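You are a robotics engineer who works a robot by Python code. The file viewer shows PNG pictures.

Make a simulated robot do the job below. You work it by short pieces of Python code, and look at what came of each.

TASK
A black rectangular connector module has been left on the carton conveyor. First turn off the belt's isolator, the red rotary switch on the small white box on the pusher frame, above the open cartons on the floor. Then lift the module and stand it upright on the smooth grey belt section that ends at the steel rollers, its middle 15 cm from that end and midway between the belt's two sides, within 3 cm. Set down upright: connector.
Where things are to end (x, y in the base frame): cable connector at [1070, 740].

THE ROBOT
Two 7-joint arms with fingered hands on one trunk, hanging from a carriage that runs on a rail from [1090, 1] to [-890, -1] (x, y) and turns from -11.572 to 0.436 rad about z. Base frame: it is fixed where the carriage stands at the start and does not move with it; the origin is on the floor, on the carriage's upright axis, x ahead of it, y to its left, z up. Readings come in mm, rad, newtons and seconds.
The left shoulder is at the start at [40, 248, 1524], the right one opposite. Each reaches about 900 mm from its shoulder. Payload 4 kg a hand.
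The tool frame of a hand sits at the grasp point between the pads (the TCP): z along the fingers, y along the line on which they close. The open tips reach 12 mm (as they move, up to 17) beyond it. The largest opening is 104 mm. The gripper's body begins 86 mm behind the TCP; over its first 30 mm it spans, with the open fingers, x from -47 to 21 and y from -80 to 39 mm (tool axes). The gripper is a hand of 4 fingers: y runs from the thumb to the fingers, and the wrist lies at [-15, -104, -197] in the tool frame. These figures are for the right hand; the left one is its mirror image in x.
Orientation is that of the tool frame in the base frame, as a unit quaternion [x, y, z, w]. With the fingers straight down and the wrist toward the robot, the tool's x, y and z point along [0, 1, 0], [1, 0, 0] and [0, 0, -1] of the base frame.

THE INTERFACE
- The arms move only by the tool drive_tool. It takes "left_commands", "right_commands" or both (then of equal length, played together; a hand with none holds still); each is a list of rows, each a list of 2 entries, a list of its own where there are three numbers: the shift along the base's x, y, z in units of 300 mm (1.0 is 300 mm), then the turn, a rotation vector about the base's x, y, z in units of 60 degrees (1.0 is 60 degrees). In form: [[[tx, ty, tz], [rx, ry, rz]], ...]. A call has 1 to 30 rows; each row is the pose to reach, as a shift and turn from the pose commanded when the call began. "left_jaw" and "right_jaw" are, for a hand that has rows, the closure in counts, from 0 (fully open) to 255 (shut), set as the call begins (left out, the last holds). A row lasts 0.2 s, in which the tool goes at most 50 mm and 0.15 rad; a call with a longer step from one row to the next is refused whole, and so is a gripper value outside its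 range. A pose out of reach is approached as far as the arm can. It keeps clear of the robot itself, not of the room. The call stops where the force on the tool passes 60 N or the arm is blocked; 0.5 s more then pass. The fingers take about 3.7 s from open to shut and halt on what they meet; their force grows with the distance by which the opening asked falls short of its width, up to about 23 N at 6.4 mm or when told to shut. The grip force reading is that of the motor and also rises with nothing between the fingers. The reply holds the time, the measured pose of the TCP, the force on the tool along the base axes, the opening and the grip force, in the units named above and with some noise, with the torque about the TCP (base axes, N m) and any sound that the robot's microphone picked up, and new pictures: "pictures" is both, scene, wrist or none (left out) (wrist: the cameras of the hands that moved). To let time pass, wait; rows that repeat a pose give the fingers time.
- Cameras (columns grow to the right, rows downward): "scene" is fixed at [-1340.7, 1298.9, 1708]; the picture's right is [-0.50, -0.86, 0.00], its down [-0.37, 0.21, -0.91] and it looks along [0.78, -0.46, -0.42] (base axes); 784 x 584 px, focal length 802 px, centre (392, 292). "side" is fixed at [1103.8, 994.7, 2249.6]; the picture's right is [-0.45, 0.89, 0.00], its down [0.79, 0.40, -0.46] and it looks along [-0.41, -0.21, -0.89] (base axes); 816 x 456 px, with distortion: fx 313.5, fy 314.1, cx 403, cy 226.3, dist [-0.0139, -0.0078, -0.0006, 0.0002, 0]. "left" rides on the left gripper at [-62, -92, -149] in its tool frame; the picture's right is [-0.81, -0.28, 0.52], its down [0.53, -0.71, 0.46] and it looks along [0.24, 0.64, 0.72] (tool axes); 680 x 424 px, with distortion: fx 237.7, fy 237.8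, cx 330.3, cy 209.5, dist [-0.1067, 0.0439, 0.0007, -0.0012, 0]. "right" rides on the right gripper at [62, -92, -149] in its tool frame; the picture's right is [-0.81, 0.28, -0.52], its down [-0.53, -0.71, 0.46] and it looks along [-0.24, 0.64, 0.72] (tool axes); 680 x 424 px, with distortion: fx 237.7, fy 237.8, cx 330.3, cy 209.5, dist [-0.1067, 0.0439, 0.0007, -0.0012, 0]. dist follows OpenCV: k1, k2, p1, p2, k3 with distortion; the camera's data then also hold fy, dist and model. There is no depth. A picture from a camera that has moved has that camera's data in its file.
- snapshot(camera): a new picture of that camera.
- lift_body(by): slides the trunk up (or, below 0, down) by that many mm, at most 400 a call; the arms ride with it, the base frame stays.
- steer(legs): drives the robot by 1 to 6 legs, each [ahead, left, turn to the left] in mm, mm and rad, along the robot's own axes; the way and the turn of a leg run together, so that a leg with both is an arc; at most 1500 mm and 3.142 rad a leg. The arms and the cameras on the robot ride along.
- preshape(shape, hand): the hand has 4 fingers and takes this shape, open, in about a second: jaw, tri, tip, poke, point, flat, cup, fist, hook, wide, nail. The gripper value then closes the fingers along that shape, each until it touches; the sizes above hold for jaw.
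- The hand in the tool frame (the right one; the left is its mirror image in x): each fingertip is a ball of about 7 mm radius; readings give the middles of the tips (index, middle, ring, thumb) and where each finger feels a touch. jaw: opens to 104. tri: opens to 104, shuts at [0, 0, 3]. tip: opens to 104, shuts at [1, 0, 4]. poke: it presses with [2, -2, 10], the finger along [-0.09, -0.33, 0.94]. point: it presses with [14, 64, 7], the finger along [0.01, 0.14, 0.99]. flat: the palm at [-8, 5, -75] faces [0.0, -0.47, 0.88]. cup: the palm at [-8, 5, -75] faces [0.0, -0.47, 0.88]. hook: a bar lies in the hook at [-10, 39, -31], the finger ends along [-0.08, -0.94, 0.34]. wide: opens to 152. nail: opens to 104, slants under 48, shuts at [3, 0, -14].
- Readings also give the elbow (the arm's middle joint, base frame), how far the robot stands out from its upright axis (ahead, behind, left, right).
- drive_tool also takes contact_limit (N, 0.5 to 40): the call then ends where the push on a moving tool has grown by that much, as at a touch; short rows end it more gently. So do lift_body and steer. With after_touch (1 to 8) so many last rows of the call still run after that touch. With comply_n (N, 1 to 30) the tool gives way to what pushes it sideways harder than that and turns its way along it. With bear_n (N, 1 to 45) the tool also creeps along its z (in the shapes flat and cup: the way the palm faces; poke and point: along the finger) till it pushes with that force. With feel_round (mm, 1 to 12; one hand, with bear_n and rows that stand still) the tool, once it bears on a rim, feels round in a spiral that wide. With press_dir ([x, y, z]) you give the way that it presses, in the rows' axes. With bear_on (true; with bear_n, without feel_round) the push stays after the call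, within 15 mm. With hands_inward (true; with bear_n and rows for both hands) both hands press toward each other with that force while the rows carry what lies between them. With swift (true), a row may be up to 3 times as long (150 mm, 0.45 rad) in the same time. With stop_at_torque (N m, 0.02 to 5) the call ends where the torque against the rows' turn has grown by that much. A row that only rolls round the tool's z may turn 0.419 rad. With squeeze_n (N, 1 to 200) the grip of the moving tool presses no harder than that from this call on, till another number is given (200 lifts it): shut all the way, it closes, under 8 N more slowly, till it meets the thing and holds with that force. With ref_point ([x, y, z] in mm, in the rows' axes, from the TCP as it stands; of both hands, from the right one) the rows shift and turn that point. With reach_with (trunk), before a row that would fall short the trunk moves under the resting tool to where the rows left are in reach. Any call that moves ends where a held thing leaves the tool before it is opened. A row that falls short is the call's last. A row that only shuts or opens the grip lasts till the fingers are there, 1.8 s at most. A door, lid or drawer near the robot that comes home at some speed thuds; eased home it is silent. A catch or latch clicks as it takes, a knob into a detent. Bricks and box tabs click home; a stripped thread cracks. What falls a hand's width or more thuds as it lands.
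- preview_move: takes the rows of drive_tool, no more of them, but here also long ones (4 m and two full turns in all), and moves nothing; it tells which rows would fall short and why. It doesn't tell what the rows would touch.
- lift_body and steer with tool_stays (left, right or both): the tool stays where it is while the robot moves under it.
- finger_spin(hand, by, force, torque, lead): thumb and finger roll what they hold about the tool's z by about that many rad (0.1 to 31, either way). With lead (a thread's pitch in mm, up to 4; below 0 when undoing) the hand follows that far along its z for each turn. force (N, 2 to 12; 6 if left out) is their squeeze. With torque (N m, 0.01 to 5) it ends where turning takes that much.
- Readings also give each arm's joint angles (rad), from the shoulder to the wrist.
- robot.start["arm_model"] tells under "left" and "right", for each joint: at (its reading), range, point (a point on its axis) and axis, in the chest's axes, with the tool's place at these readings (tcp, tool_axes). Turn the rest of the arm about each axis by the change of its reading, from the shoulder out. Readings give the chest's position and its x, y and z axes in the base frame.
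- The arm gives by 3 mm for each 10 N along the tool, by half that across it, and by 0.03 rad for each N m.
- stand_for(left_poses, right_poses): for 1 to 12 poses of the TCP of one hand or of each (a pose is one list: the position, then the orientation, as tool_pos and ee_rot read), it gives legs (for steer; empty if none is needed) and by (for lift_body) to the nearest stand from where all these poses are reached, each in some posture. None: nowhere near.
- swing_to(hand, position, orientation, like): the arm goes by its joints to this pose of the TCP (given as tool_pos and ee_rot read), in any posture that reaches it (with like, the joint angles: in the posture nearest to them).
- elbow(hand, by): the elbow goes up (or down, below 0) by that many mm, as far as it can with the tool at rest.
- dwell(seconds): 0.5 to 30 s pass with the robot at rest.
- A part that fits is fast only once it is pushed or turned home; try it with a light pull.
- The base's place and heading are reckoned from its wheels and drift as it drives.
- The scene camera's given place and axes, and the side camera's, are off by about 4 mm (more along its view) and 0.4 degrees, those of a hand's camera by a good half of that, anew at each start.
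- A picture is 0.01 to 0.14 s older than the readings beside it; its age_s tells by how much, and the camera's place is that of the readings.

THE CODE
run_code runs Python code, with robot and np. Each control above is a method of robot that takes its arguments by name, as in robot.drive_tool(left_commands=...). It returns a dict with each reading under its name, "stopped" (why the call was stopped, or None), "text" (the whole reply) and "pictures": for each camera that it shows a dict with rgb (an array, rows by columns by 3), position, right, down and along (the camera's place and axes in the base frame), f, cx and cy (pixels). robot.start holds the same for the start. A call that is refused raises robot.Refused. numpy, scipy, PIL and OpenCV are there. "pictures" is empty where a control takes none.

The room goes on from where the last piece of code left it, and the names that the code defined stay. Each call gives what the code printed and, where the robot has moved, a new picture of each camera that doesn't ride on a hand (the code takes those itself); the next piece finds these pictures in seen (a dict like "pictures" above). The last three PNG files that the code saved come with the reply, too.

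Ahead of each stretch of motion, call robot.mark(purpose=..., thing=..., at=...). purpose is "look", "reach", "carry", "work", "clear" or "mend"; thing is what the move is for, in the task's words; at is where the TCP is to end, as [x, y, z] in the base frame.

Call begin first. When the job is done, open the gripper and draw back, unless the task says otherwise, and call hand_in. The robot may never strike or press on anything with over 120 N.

Request:
begin()

```text
The code runs in /workdir/runs/start0.
clock: 0.0
left_tool_pos: [459.5, -17.3, 1122.2]
left_ee_rot: [0.707, 0.707, 0.0, 0.0]
left_contact_force: [0.0, -0.1, -0.9]
left_ft_torque: [0.0, -0.01, -0.01]
left_gripper_width: 103.6
left_finger_force: 0.0
left_shape: jaw
left_fingertips: [[-5.7, 57.8, 2.6], [11.4, 59.1, 4.5], [28.1, 60.6, 0.4], [-0.1, -59.3, 2.6]]
left_joint angles: [0.398, 0.211, -0.974, 1.868, -0.089, -1.555, 0.988]
left_elbow: [182.7, 294.7, 1233.1]
right_tool_pos: [311.3, -381.3, 1172.2]
right_ee_rot: [0.706, 0.708, -0.001, -0.001]
right_contact_force: [-0.2, 0.3, -0.6]
right_ft_torque: [0.02, 0.01, -0.02]
right_gripper_width: 103.8
right_finger_force: 0.1
right_shape: jaw
right_fingertips: [[5.4, 58.4, 2.6], [-10.4, 59.6, 4.1], [-27.9, 59.5, 0.4], [0.6, -58.8, 1.7]]
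right_joint angles: [-0.789, 0.478, 0.541, 2.505, 0.658, -1.171, 0.106]
right_elbow: [-139.9, -412.0, 1307.8]
trunk travel left (down, up): [-646.0, 117.0]
robot x, y, heading: [-0.7, 3.0, 0.002]
stands out: [535.0, 208.0, 360.0, 489.0]
chest position: [-1.7, 0.5, 1523.3]
chest axes: [[1.0, 0.0, 0.0], [0.0, 1.0, 0.0], [0.0, 0.0, 1.0]]
at 0 s; pictures: scene, side
```

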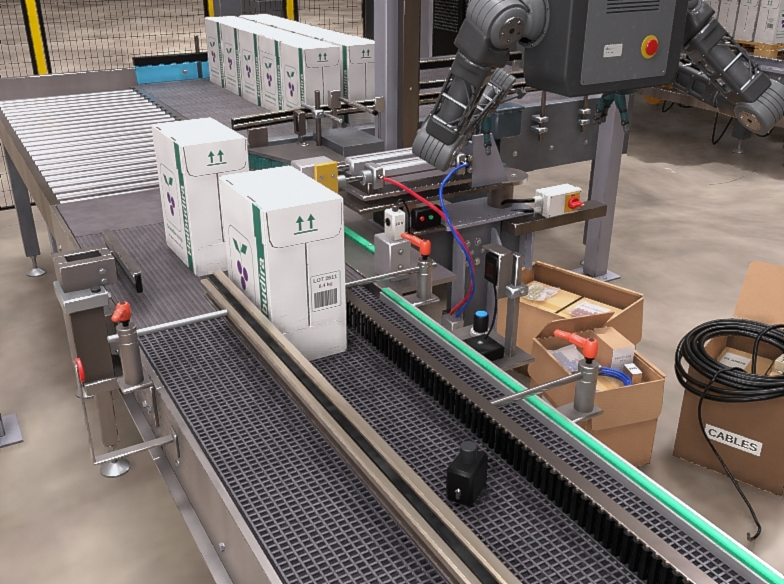

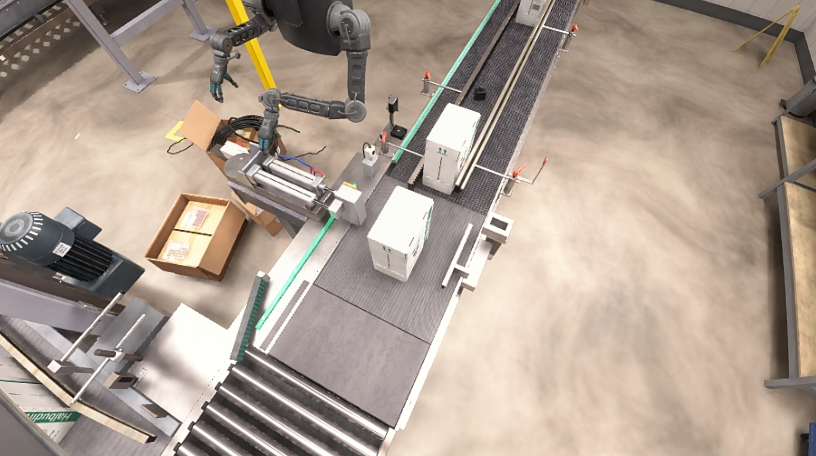

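```python
import cv2, json
from PIL import Image
print(robot.start.keys())
print(robot.start['text'])
print(json.dumps(robot.start['arm_model'],default=lambda o: np.asarray(o).tolist()))
P=robot.start['pictures']
for k,v in P.items():
    print(k,{a:(b if a!='rgb' else b.shape) for a,b in v.items()})
def crop(p,x0,y0,x1,y1,s,name):
    im=p['rgb'][y0:y1,x0:x1]
    im=cv2.resize(im,None,fx=s,fy=s,interpolation=cv2.INTER_CUBIC)
    Image.fromarray(im).save(name)
crop(P['scene'],490,150,650,270,7,'a.png')
crop(P['scene'],410,415,530,525,8,'b.png')
crop(P['side'],440,50,520,130,10,'c.png')
```

```text
dict_keys(['stopped', 'text', 'clock', 'left_tool_pos', 'left_ee_rot', 'left_contact_force', 'left_ft_torque', 'left_gripper_width', 'left_finger_force', 'left_shape', 'left_fingertips', 'left_joint angles', 'left_elbow', 'right_tool_pos', 'right_ee_rot', 'right_contact_force', 'right_ft_torque', 'right_gripper_width', 'right_finger_force', 'right_shape', 'right_fingertips', 'right_joint angles', 'right_elbow', 'trunk travel left (down, up)', 'robot x, y, heading', 'stands out', 'chest position', 'chest axes', 'pictures', 'arm_model'])
clock: 0.0
left_tool_pos: [459.5, -17.3, 1122.2]
left_ee_rot: [0.707, 0.707, 0.0, 0.0]
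left_contact_force: [0.0, -0.1, -0.9]
left_ft_torque: [0.0, -0.01, -0.01]
left_gripper_width: 103.6
left_finger_force: 0.0
left_shape: jaw
left_fingertips: [[-5.7, 57.8, 2.6], [11.4, 59.1, 4.5], [28.1, 60.6, 0.4], [-0.1, -59.3, 2.6]]
left_joint angles: [0.398, 0.211, -0.974, 1.868, -0.089, -1.555, 0.988]
left_elbow: [182.7, 294.7, 1233.1]
right_tool_pos: [311.3, -381.3, 1172.2]
right_ee_rot: [0.706, 0.708, -0.001, -0.001]
right_contact_force: [-0.2, 0.3, -0.6]
right_ft_torque: [0.02, 0.01, -0.02]
right_gripper_width: 103.8
right_finger_force: 0.1
right_shape: jaw
right_fingertips: [[5.4, 58.4, 2.6], [-10.4, 59.6, 4.1], [-27.9, 59.5, 0.4], [0.6, -58.8, 1.7]]
right_joint angles: [-0.789, 0.478, 0.541, 2.505, 0.658, -1.171, 0.106]
right_elbow: [-139.9, -412.0, 1307.8]
trunk travel left (down, up): [-646.0, 117.0]
robot x, y, heading: [-0.7, 3.0, 0.002]
stands out: [535.0, 208.0, 360.0, 489.0]
chest position: [-1.7, 0.5, 1523.3]
chest axes: [[1.0, 0.0, 0.0], [0.0, 1.0, 0.0], [0.0, 0.0, 1.0]]
{"left": {"at": [0.39741, 0.21153, -0.97424, 1.86837, -0.08919, -1.55561, 0.98803], "range": [[-1.15192, 2.96706], [-0.40143, 2.56563], [-2.56563, 2.56563], [0.03491, 2.51327], [-2.86234, 2.86234], [-2.00713, 2.00713], [-3.00197, 3.00197]], "point": [[40.0, 176.5, 0.0], [40.0, 248.3, 0.0], [76.8, 268.7, -87.7], [180.8, 291.5, -290.8], [247.6, 196.5, -280.9], [354.9, -3.1, -204.6], [388.0, -3.1, -248.5]], "axis": [[0.0, -1.0, 0.0], [0.9221, 0.0, 0.387], [-0.3783, -0.2099, 0.9016], [-0.7172, -0.5493, -0.4289], [-0.4486, 0.8349, -0.319], [-0.6668, -0.5503, -0.5025], [-0.6018, 0.0, 0.7987]], "slides": [false, false, false, false, false, false, false], "tcp": [459.3, -18.1, -401.9], "tool_axes": [[0.0, 1.0, -0.0001], [1.0, 0.0, 0.0], [0.0, -0.0001, -1.0]]}, "right": {"at": [-0.78837, 0.47787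, 0.54035, 2.50472, 0.65781, -1.17146, 0.10681], "range": [[-1.15192, 2.96706], [-0.40143, 2.56563], [-2.56563, 2.56563], [0.03491, 2.51327], [-2.86234, 2.86234], [-2.00713, 2.00713], [-3.00197, 3.00197]], "point": [[40.0, -176.5, 0.0], [40.0, -248.3, 0.0], [-21.3, -293.0, -60.9], [-140.6, -411.6, -216.7], [-24.4, -420.2, -212.0], [206.4, -396.7, -154.4], [239.5, -396.7, -198.3]], "axis": [[0.0, -1.0, 0.0], [-0.705, 0.0, 0.7092], [-0.6298, -0.46, -0.626], [-0.0829, -0.7615, 0.6429], [0.9656, 0.0982, 0.2408], [0.0851, -0.9943, 0.0642], [0.6018, 0.0, -0.7987]], "slides": [false, false, false, false, false, false, false], "tcp": [310.9, -381.8, -351.6], "tool_axes": [[0.0, 1.0, 0.0], [1.0, 0.0, 0.0], [0.0, 0.0, -1.0]]}}
scene {'position': array([-1340.7,  1298.9,  1708. ]), 'right': array([-0.5025, -0.8646,  0.    ]), 'down': array([-0.3654,  0.2124, -0.9063]), 'along': array([ 0.7835, -0.4554, -0.4227]), 'f': 802.3, 'cx': 392.0, 'cy': 292.0, 'age_s': 0.075, 'rgb': (584, 784, 3)}
right {'position': array([ 217.4, -321.1, 1322.3]), 'right': array([ 0.2758, -0.8102,  0.5173]), 'down': array([-0.7133, -0.5333, -0.4548]), 'along': array([ 0.6443, -0.2435, -0.7249]), 'f': 237.7, 'cx': 330.3, 'cy': 209.5, 'fy': 237.8, 'dist': array([-0.1067,  0.0439,  0.0007, -0.0012,  0.    ]), 'model': 'radial', 'age_s': 0.03, 'rgb': (424, 680, 3)}
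left {'position': array([ 367. ,  -78.4, 1270. ]), 'right': array([-0.2729, -0.8107, -0.518 ]), 'down': array([-0.7129,  0.5319, -0.457 ]), 'along': array([ 0.6459,  0.2445, -0.7231]), 'f': 237.7, 'cx': 330.3, 'cy': 209.5, 'fy': 237.8, 'dist': array([-0.1067,  0.0439,  0.0007, -0.0012,  0.    ]), 'model': 'radial', 'age_s': 0.033, 'rgb': (424, 680, 3)}
side {'position': array([1103.8,  994.7, 2249.6]), 'right': array([-0.4516,  0.8922,  0.    ]), 'down': array([ 0.79  ,  0.3999, -0.4647]), 'along': array([-0.4146, -0.2099, -0.8855]), 'f': 313.5, 'cx': 403.0, 'cy': 226.3, 'fy': 314.1, 'dist': array([-0.0139, -0.0078, -0.0006,  0.0002,  0.    ]), 'model': 'radial', 'age_s': 0.06, 'rgb': (456, 816, 3)}
at 0 s; pictures: a.png, b.png, c.png
```

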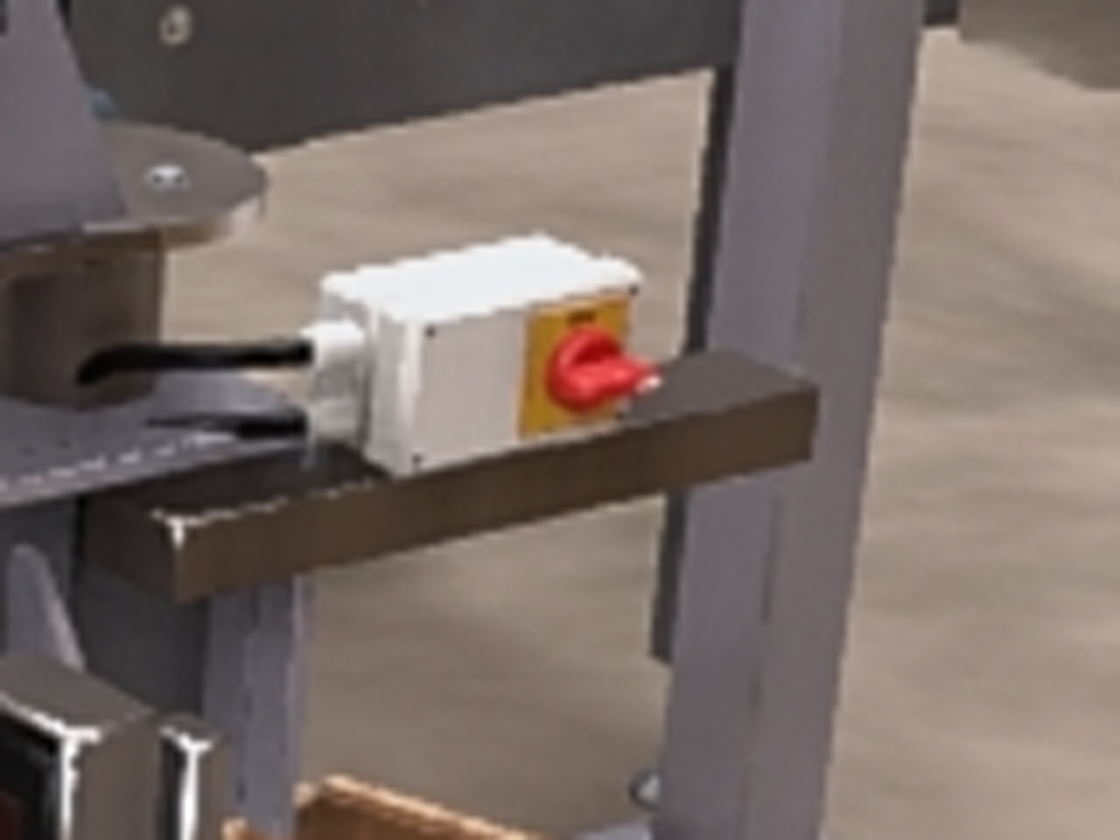

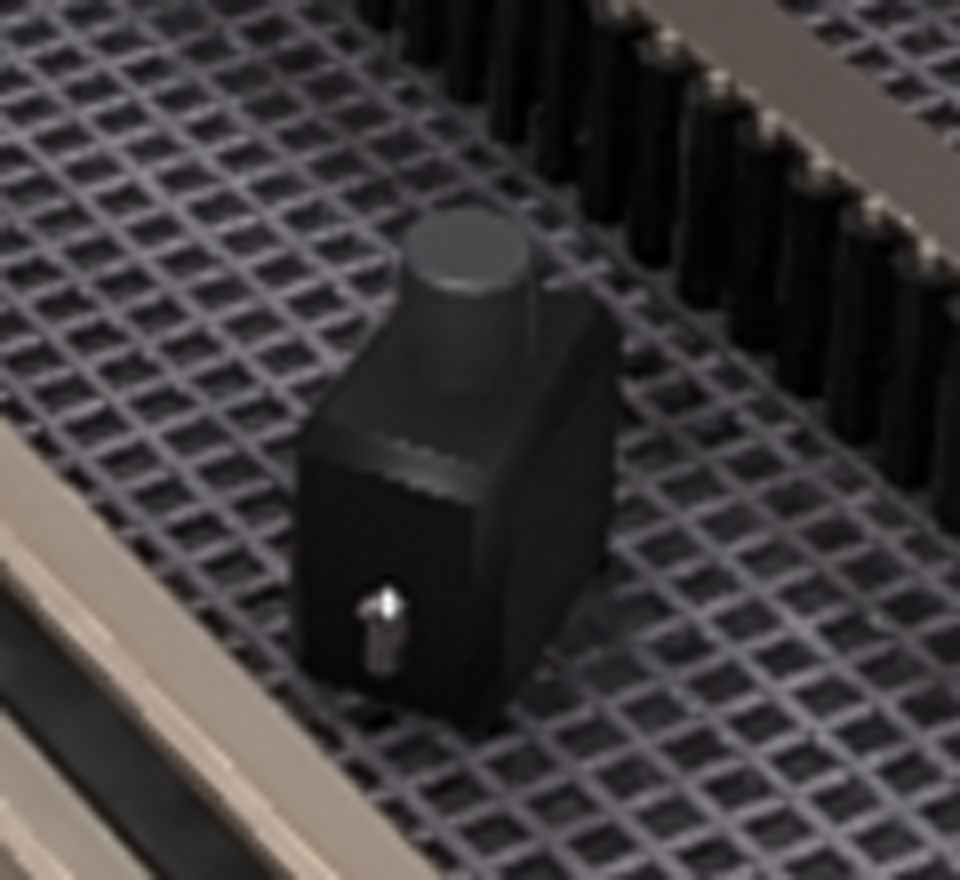

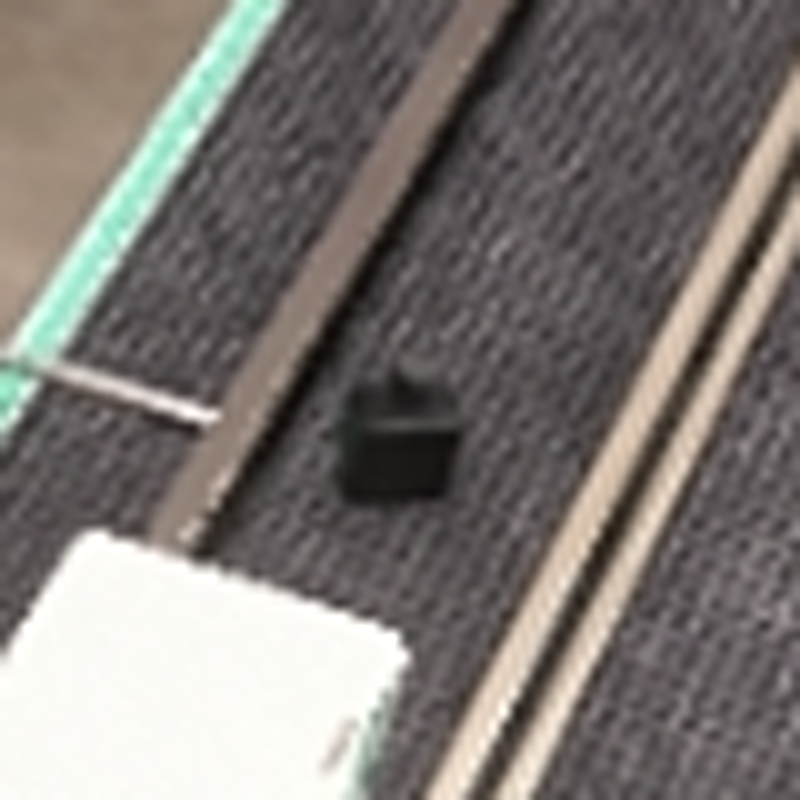

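```python
crop(P['left'],0,0,680,424,2,'a.png')
crop(P['right'],0,0,680,424,2,'b.png')
crop(P['side'],150,60,450,300,4,'c.png')
```

```text
at 0 s; pictures: a.png, b.png, c.png
```

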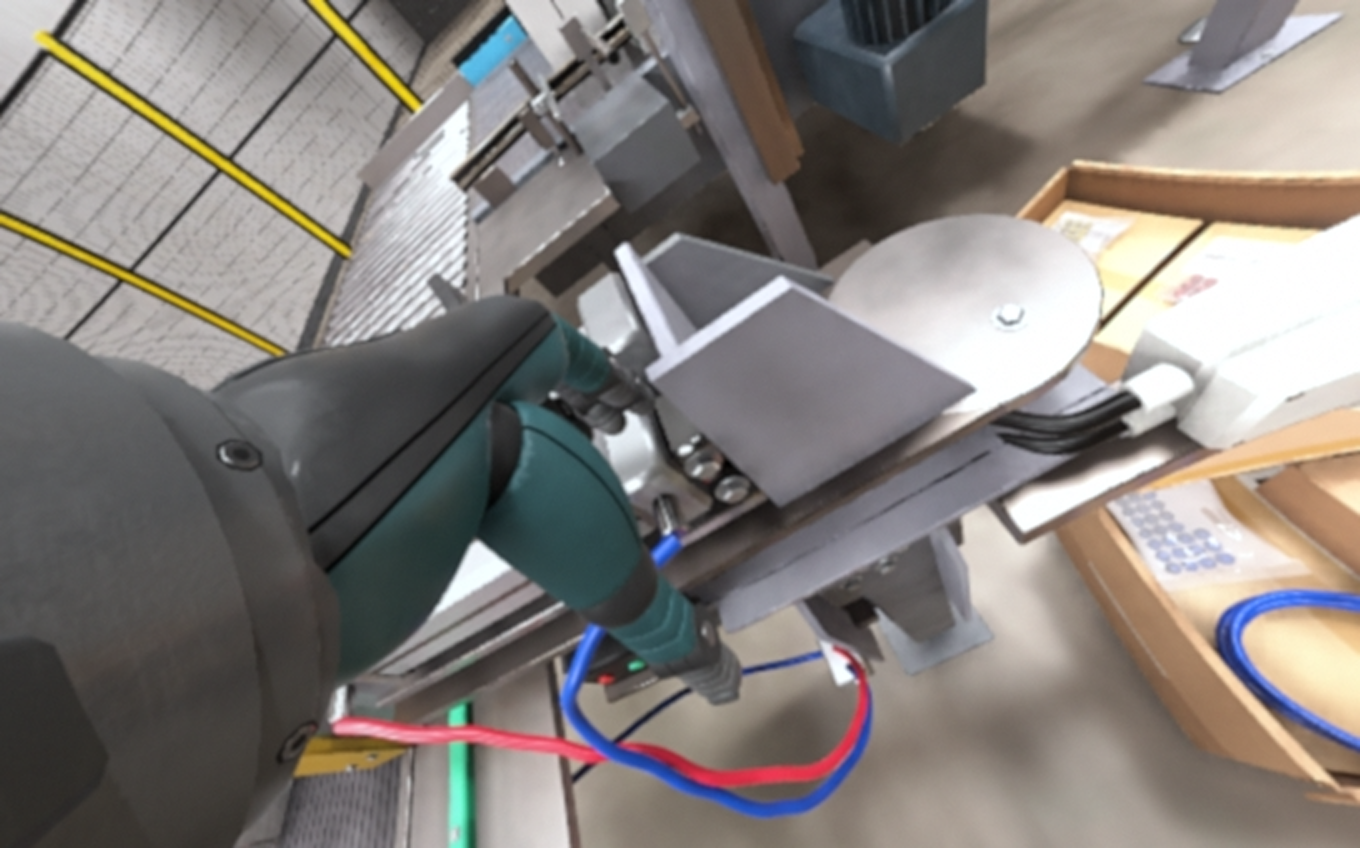

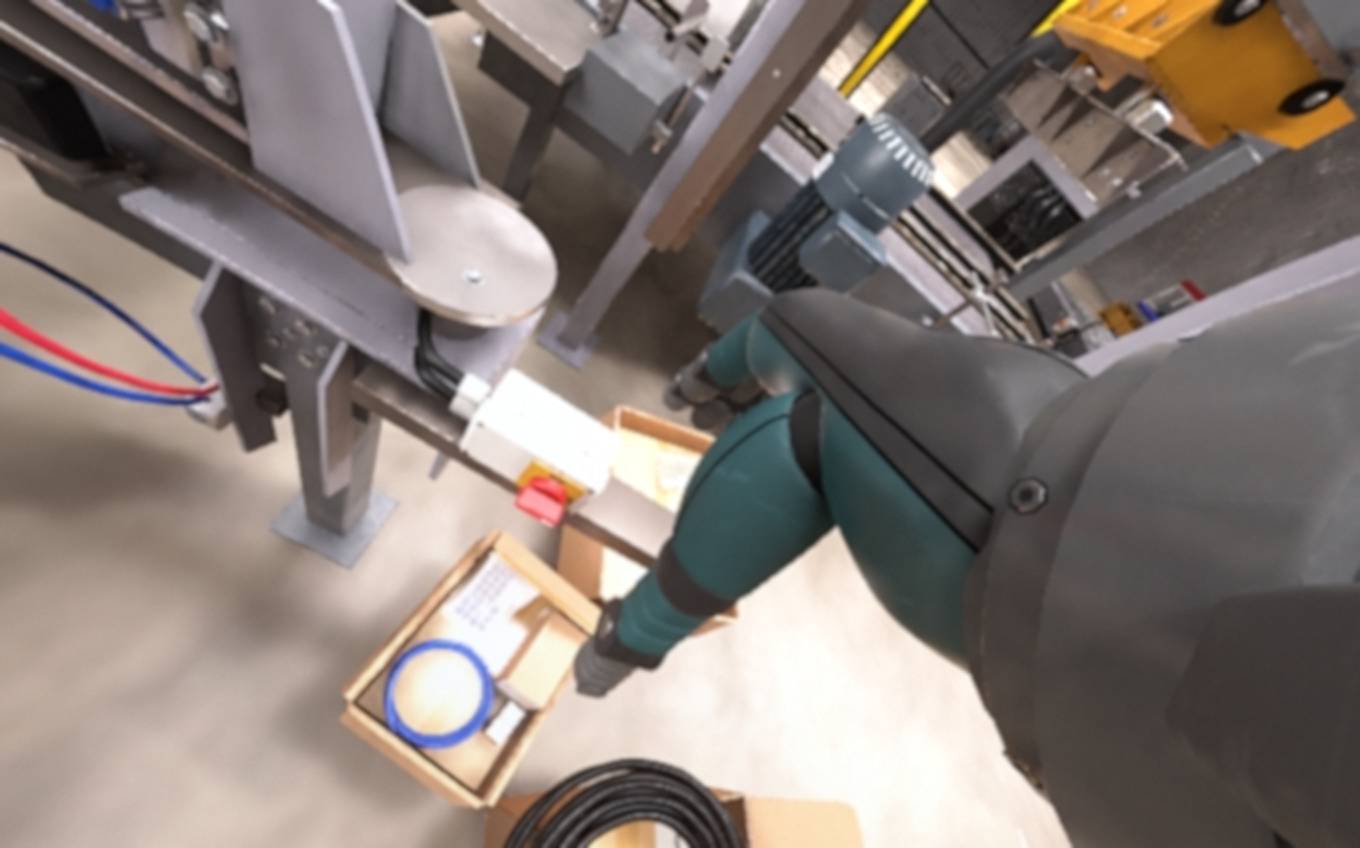

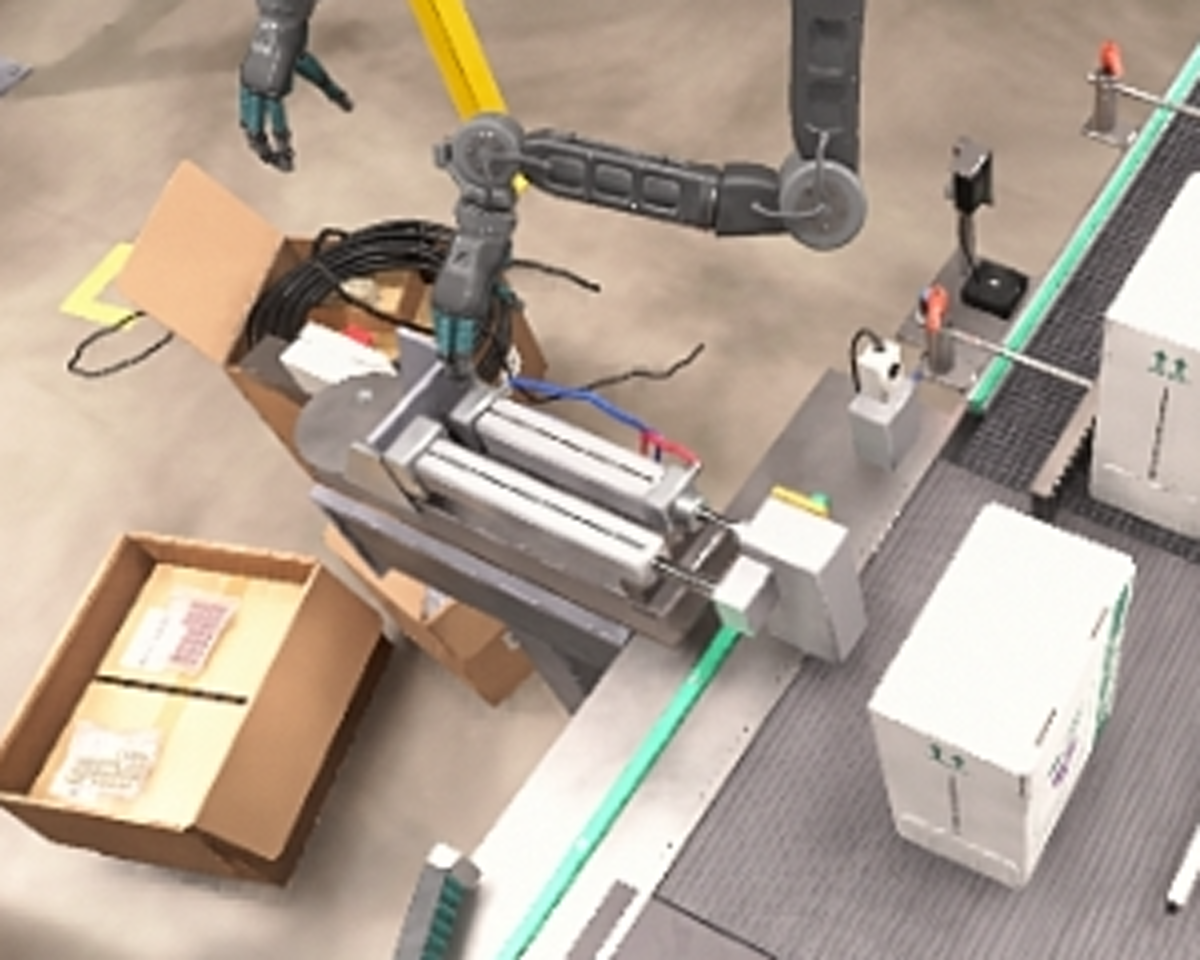

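```python
from scipy.spatial.transform import Rotation as Rot
np.set_printoptions(precision=3,suppress=True,linewidth=150)
def KD(p):
    K=np.array([[p['f'],0,p['cx']],[0,p.get('fy',p['f']),p['cy']],[0,0,1.]])
    return K,np.array(p.get('dist',np.zeros(5)),float)
def RM(p): return np.array([p['right'],p['down'],p['along']],float)
def ray(p,u,v):
    K,D=KD(p)
    n=cv2.undistortPointsIter(np.array([[[u,v]]],float),K,D,None,None,(cv2.TERM_CRITERIA_COUNT|cv2.TERM_CRITERIA_EPS,100,1e-9))[0,0]
    d=RM(p).T@np.array([n[0],n[1],1.]);return np.array(p['position'],float),d/np.linalg.norm(d)
def proj(p,X):
    X=np.atleast_2d(np.array(X,float));K,D=KD(p)
    c=(X-p['position'])@RM(p).T
    return cv2.projectPoints(c,np.zeros(3),np.zeros(3),K,D)[0][:,0]
def tri(*obs):
    A=np.zeros((3,3));b=np.zeros(3);rs=[]
    for p,u,v in obs:
        o,d=ray(p,u,v);M=np.eye(3)-np.outer(d,d);A+=M;b+=M@o;rs.append((o,M))
    X=np.linalg.solve(A,b)
    return X,[round(float(np.linalg.norm(M@(X-o))),1) for o,M in rs]
def onplane(p,u,v,val,ax=2):
    o,d=ray(p,u,v);return o+d*(val-o[ax])/d[ax]
def avg(cam,n=6):
    ps=[robot.snapshot(camera=cam)['pictures'][cam] for i in range(n)]
    p=dict(ps[-1]);p['rgb']=np.mean([q['rgb'].astype(float) for q in ps],0).round().astype(np.uint8)
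    for k in('position','right','down','along'): p[k]=np.mean([q[k] for q in ps],0)
    return p
def crop(p,x0,y0,x1,y1,s,name,gam=1,pts=None,lines=None,tick=10):
    im=p['rgb'][y0:y1,x0:x1]
    im=(255*(im/255.)**gam).astype(np.uint8)
    im=cv2.resize(im,None,fx=s,fy=s,interpolation=cv2.INTER_CUBIC).copy()
    f=lambda q:(int(round((q[0]-x0+.5)*s-.5)),int(round((q[1]-y0+.5)*s-.5)))
    if tick:
        for x in range((x0//tick+1)*tick,x1,tick):
            a=f((x,y0));cv2.line(im,(a[0],0),(a[0],8),(0,255,255),1);cv2.putText(im,str(x),(a[0]-12,20),0,.38,(0,255,255),1)
        for y in range((y0//tick+1)*tick,y1,tick):
            a=f((x0,y));cv2.line(im,(0,a[1]),(8,a[1]),(0,255,255),1);cv2.putText(im,str(y),(10,a[1]+4),0,.38,(0,255,255),1)
    if pts is not None:
        for q in proj(p,pts): cv2.circle(im,f(q),3,(0,255,0),-1)
    if lines is not None:
        for l in lines:
            q=proj(p,l)
            for a,b in zip(q[:-1],q[1:]): cv2.line(im,f(a),f(b),(0,255,0),1,cv2.LINE_AA)
    Image.fromarray(im).save(name)
S0={c:avg(c,4) for c in ('scene','side','right','left')}
crop(S0['right'],215,175,335,285,9,'a.png')
crop(S0['scene'],525,175,615,235,13,'b.png',tick=5)
crop(S0['side'],205,125,275,185,14,'c.png',tick=5)
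```

```text
at 0 s; pictures: a.png, b.png, c.png
```

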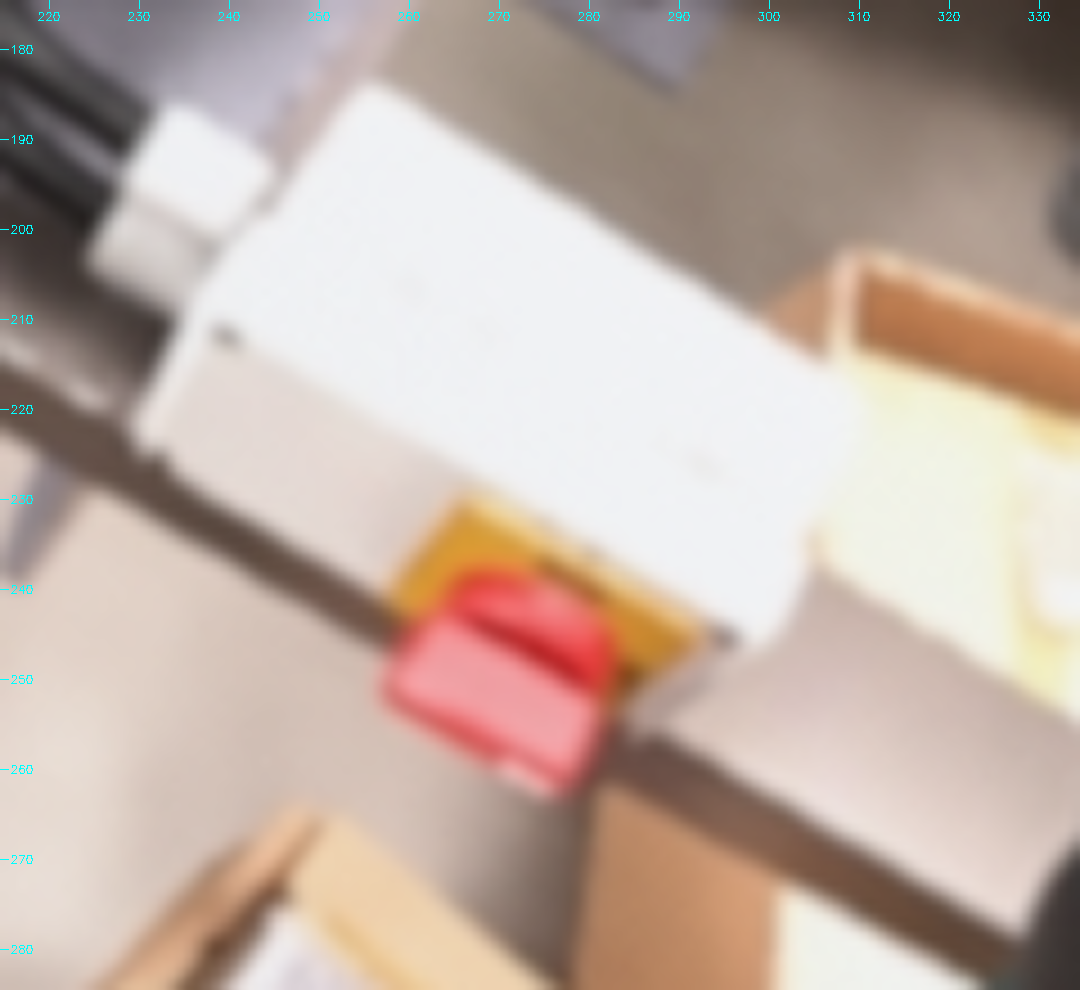

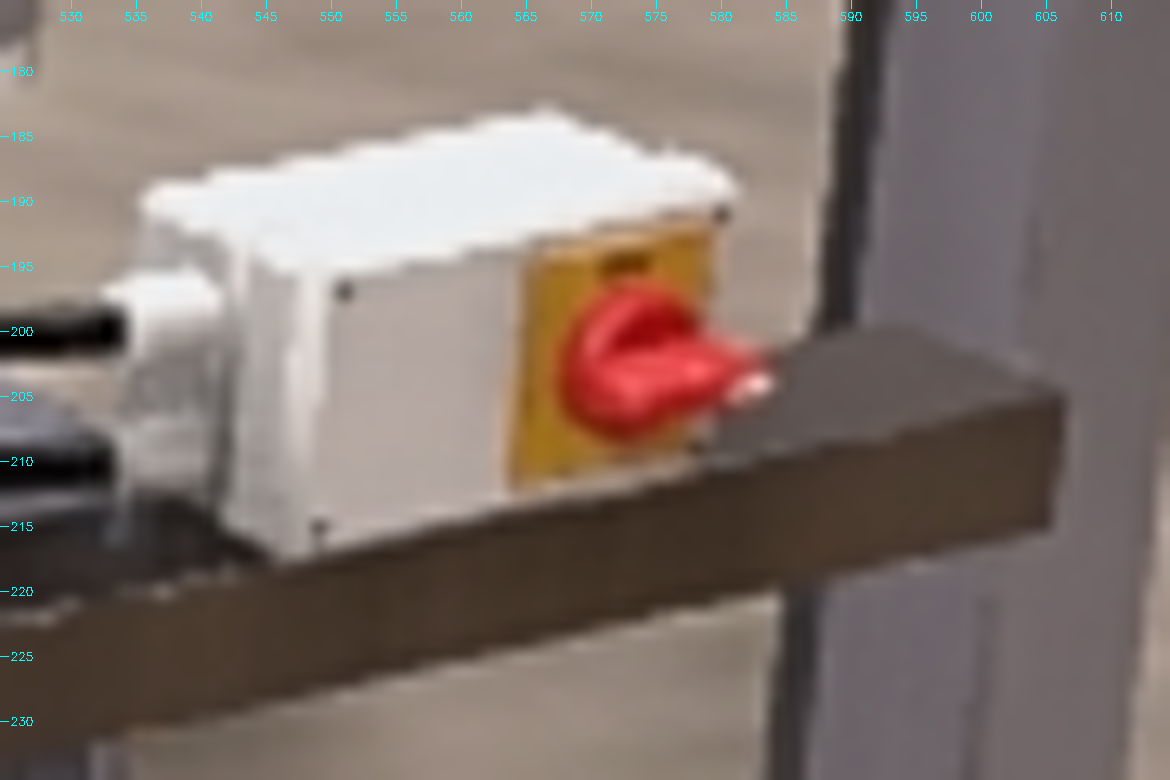

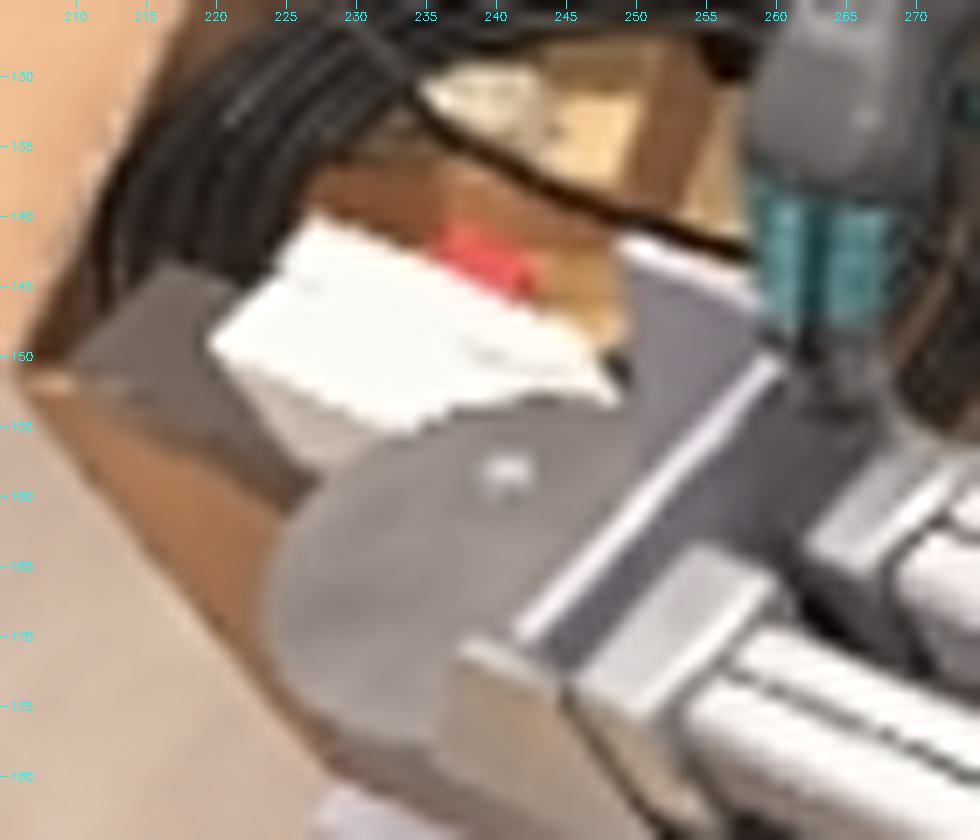

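```python
sc,sd,rc,lc=S0['scene'],S0['side'],S0['right'],S0['left']
for n,a,b in [('screwTL',(551.1,197),(239.5,211.7)),('screwBL',(549.1,215.1),(232,225.5)),('screwTR',(580.1,191),(295,245.3)),
 ('yelTL',(565.2,194.3),(266,230.7)),('yelBL',(563.7,212.3),(257.5,241.3)),('pointer',(582.5,204.1),(273,261)),('label',(572.7,194.8),(277.5,239))]:
    print(n,*tri((sc,*a),(rc,*b)))
print('bolt',tri((sc,513.5,175),(rc,236.5,138),(lc,505,158),(sd,240.7,158)))
print('bolt',tri((rc,236.5,138),(lc,505,158)))
print('module top',tri((sc,468,445.5),(sd,480.3,86.5)))
crop(sd,230,250,470,456,5,'a.png',tick=20)
crop(sc,0,80,300,330,4,'b.png',tick=20)
crop(sc,435,430,505,515,12,'c.png',gam=.55,tick=5)
```

```text
screwTL [ 436.767 -294.351  937.401] [0.5, 0.5]
screwBL [ 436.154 -293.223  879.073] [0.4, 0.4]
screwTR [ 436.279 -410.987  937.482] [0.1, 0.1]
yelTL [ 433.638 -350.201  936.727] [1.6, 1.6]
yelBL [ 435.006 -351.15   878.231] [0.6, 0.6]
pointer [ 400.723 -392.19   908.366] [0.2, 0.2]
label [ 431.969 -377.379  931.95 ] [0.2, 0.2]
bolt (array([ 534.392, -220.906,  990.938]), [1.9, 4.3, 4.4, 7.4])
bolt (array([ 530.794, -217.415,  991.075]), [0.6, 0.6])
module top (array([-530.58 ,  688.162,  984.821]), [6.5, 6.5])
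at 0 s; pictures: a.png, b.png, c.png
```

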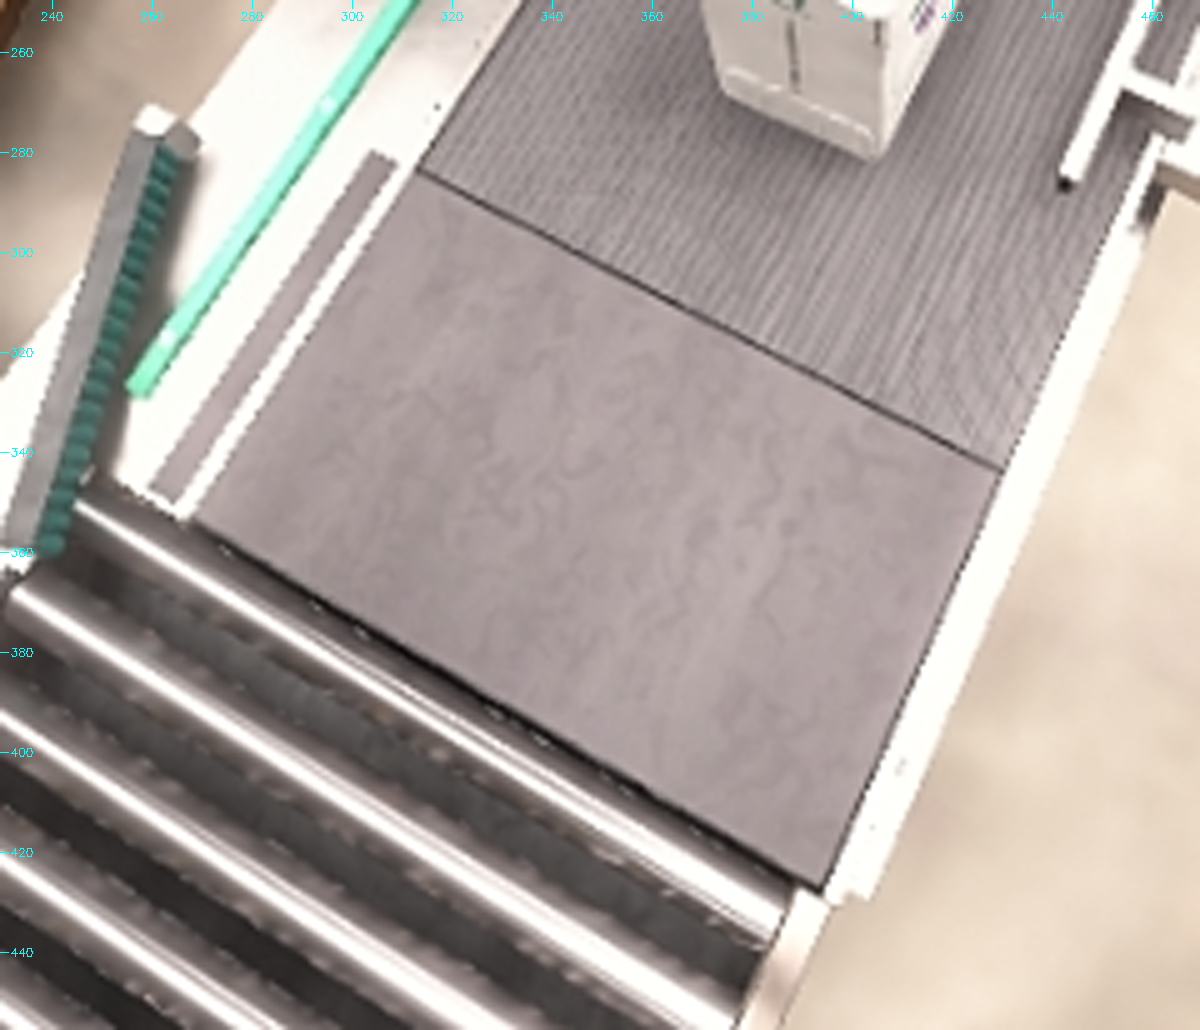

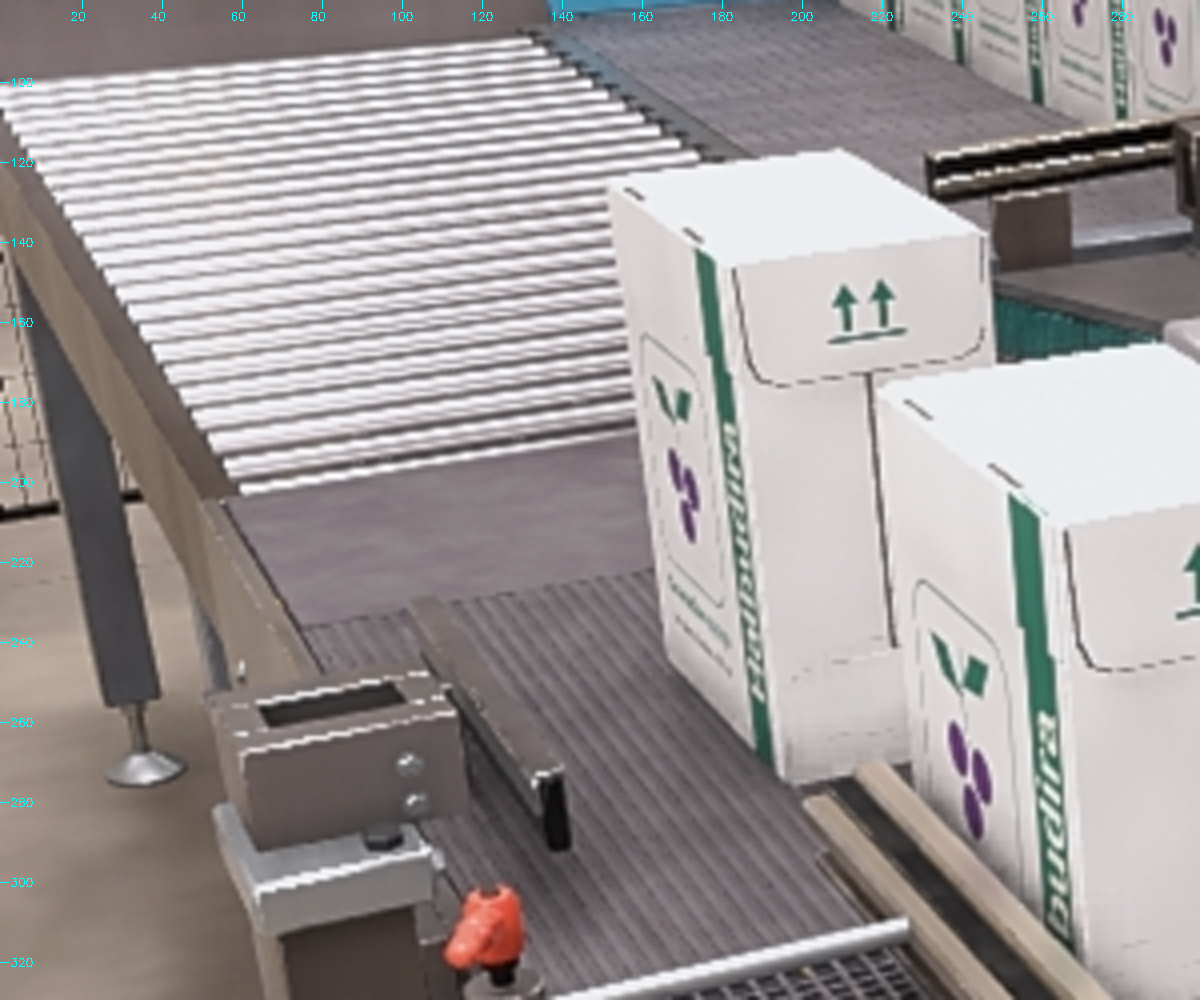

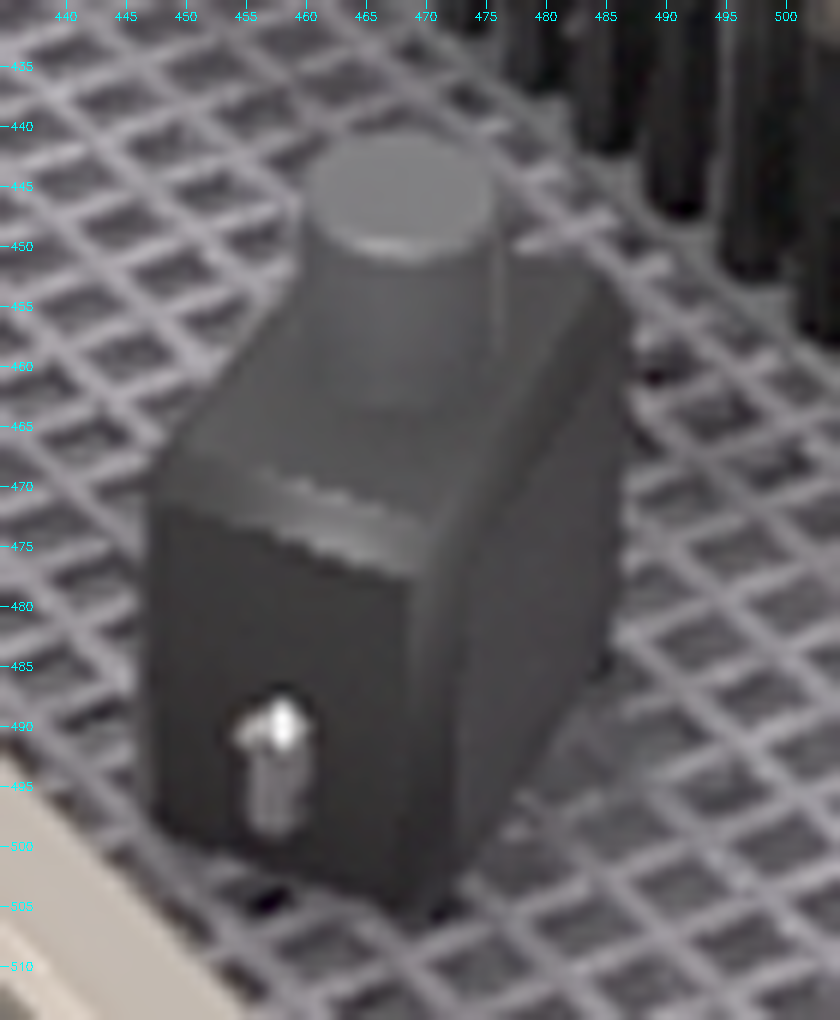

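```python
print('belt corner far outer',tri((sc,57,204),(sd,394,427)))
print('belt corner near outer',tri((sc,75,236),(sd,430,343.5)))
for z in (890,900,910):
    C=np.array([onplane(sd,*q,z) for q in [(313,283.5),(430,343.5),(394,427),(268,352.5)]]);print(z,C[:,:2].round(0).tolist())
for z in (895,900,905):
    print(z,[onplane(sc,*q,z).round(0).tolist() for q in [(446,499),(470.5,506.5),(486,484)]])
for z in (950,955,960,965):
    print(z,[onplane(sc,*q,z).round(0).tolist() for q in [(446.5,468.5),(471.5,475.5),(487.5,452)]])
for z in (975,980,985): print(onplane(sc,468,445.5,z))
crop(sd,350,60,560,300,5,'a.png',tick=20)
crop(sc,180,150,640,584,2.5,'b.png',tick=20)
crop(sd,380,0,620,130,5,'c.png',tick=20)
```

```text
belt corner far outer (array([1224.938, 1013.157,  905.786]), [6.4, 6.4])
belt corner near outer (array([ 903.46 , 1014.202,  907.474]), [1.7, 1.7])
890 [[907.0, 443.0], [901.0, 1016.0], [1227.0, 1020.0], [1232.0, 444.0]]
900 [[908.0, 447.0], [903.0, 1016.0], [1226.0, 1020.0], [1231.0, 448.0]]
910 [[910.0, 451.0], [904.0, 1016.0], [1225.0, 1019.0], [1230.0, 452.0]]
895 [[-529.0, 731.0, 895.0], [-562.0, 708.0, 895.0], [-531.0, 656.0, 895.0]]
900 [[-534.0, 734.0, 900.0], [-567.0, 712.0, 900.0], [-536.0, 660.0, 900.0]]
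905 [[-539.0, 738.0, 905.0], [-572.0, 715.0, 905.0], [-541.0, 664.0, 905.0]]
950 [[-526.0, 729.0, 950.0], [-558.0, 706.0, 950.0], [-523.0, 651.0, 950.0]]
955 [[-531.0, 733.0, 955.0], [-564.0, 710.0, 955.0], [-529.0, 655.0, 955.0]]
960 [[-536.0, 737.0, 960.0], [-569.0, 714.0, 960.0], [-534.0, 659.0, 960.0]]
965 [[-542.0, 741.0, 965.0], [-574.0, 718.0, 965.0], [-539.0, 664.0, 965.0]]
[-521.757  688.17   975.   ]
[-527.343  692.336  980.   ]
[-532.93   696.502  985.   ]
at 0 s; pictures: a.png, b.png, c.png
```

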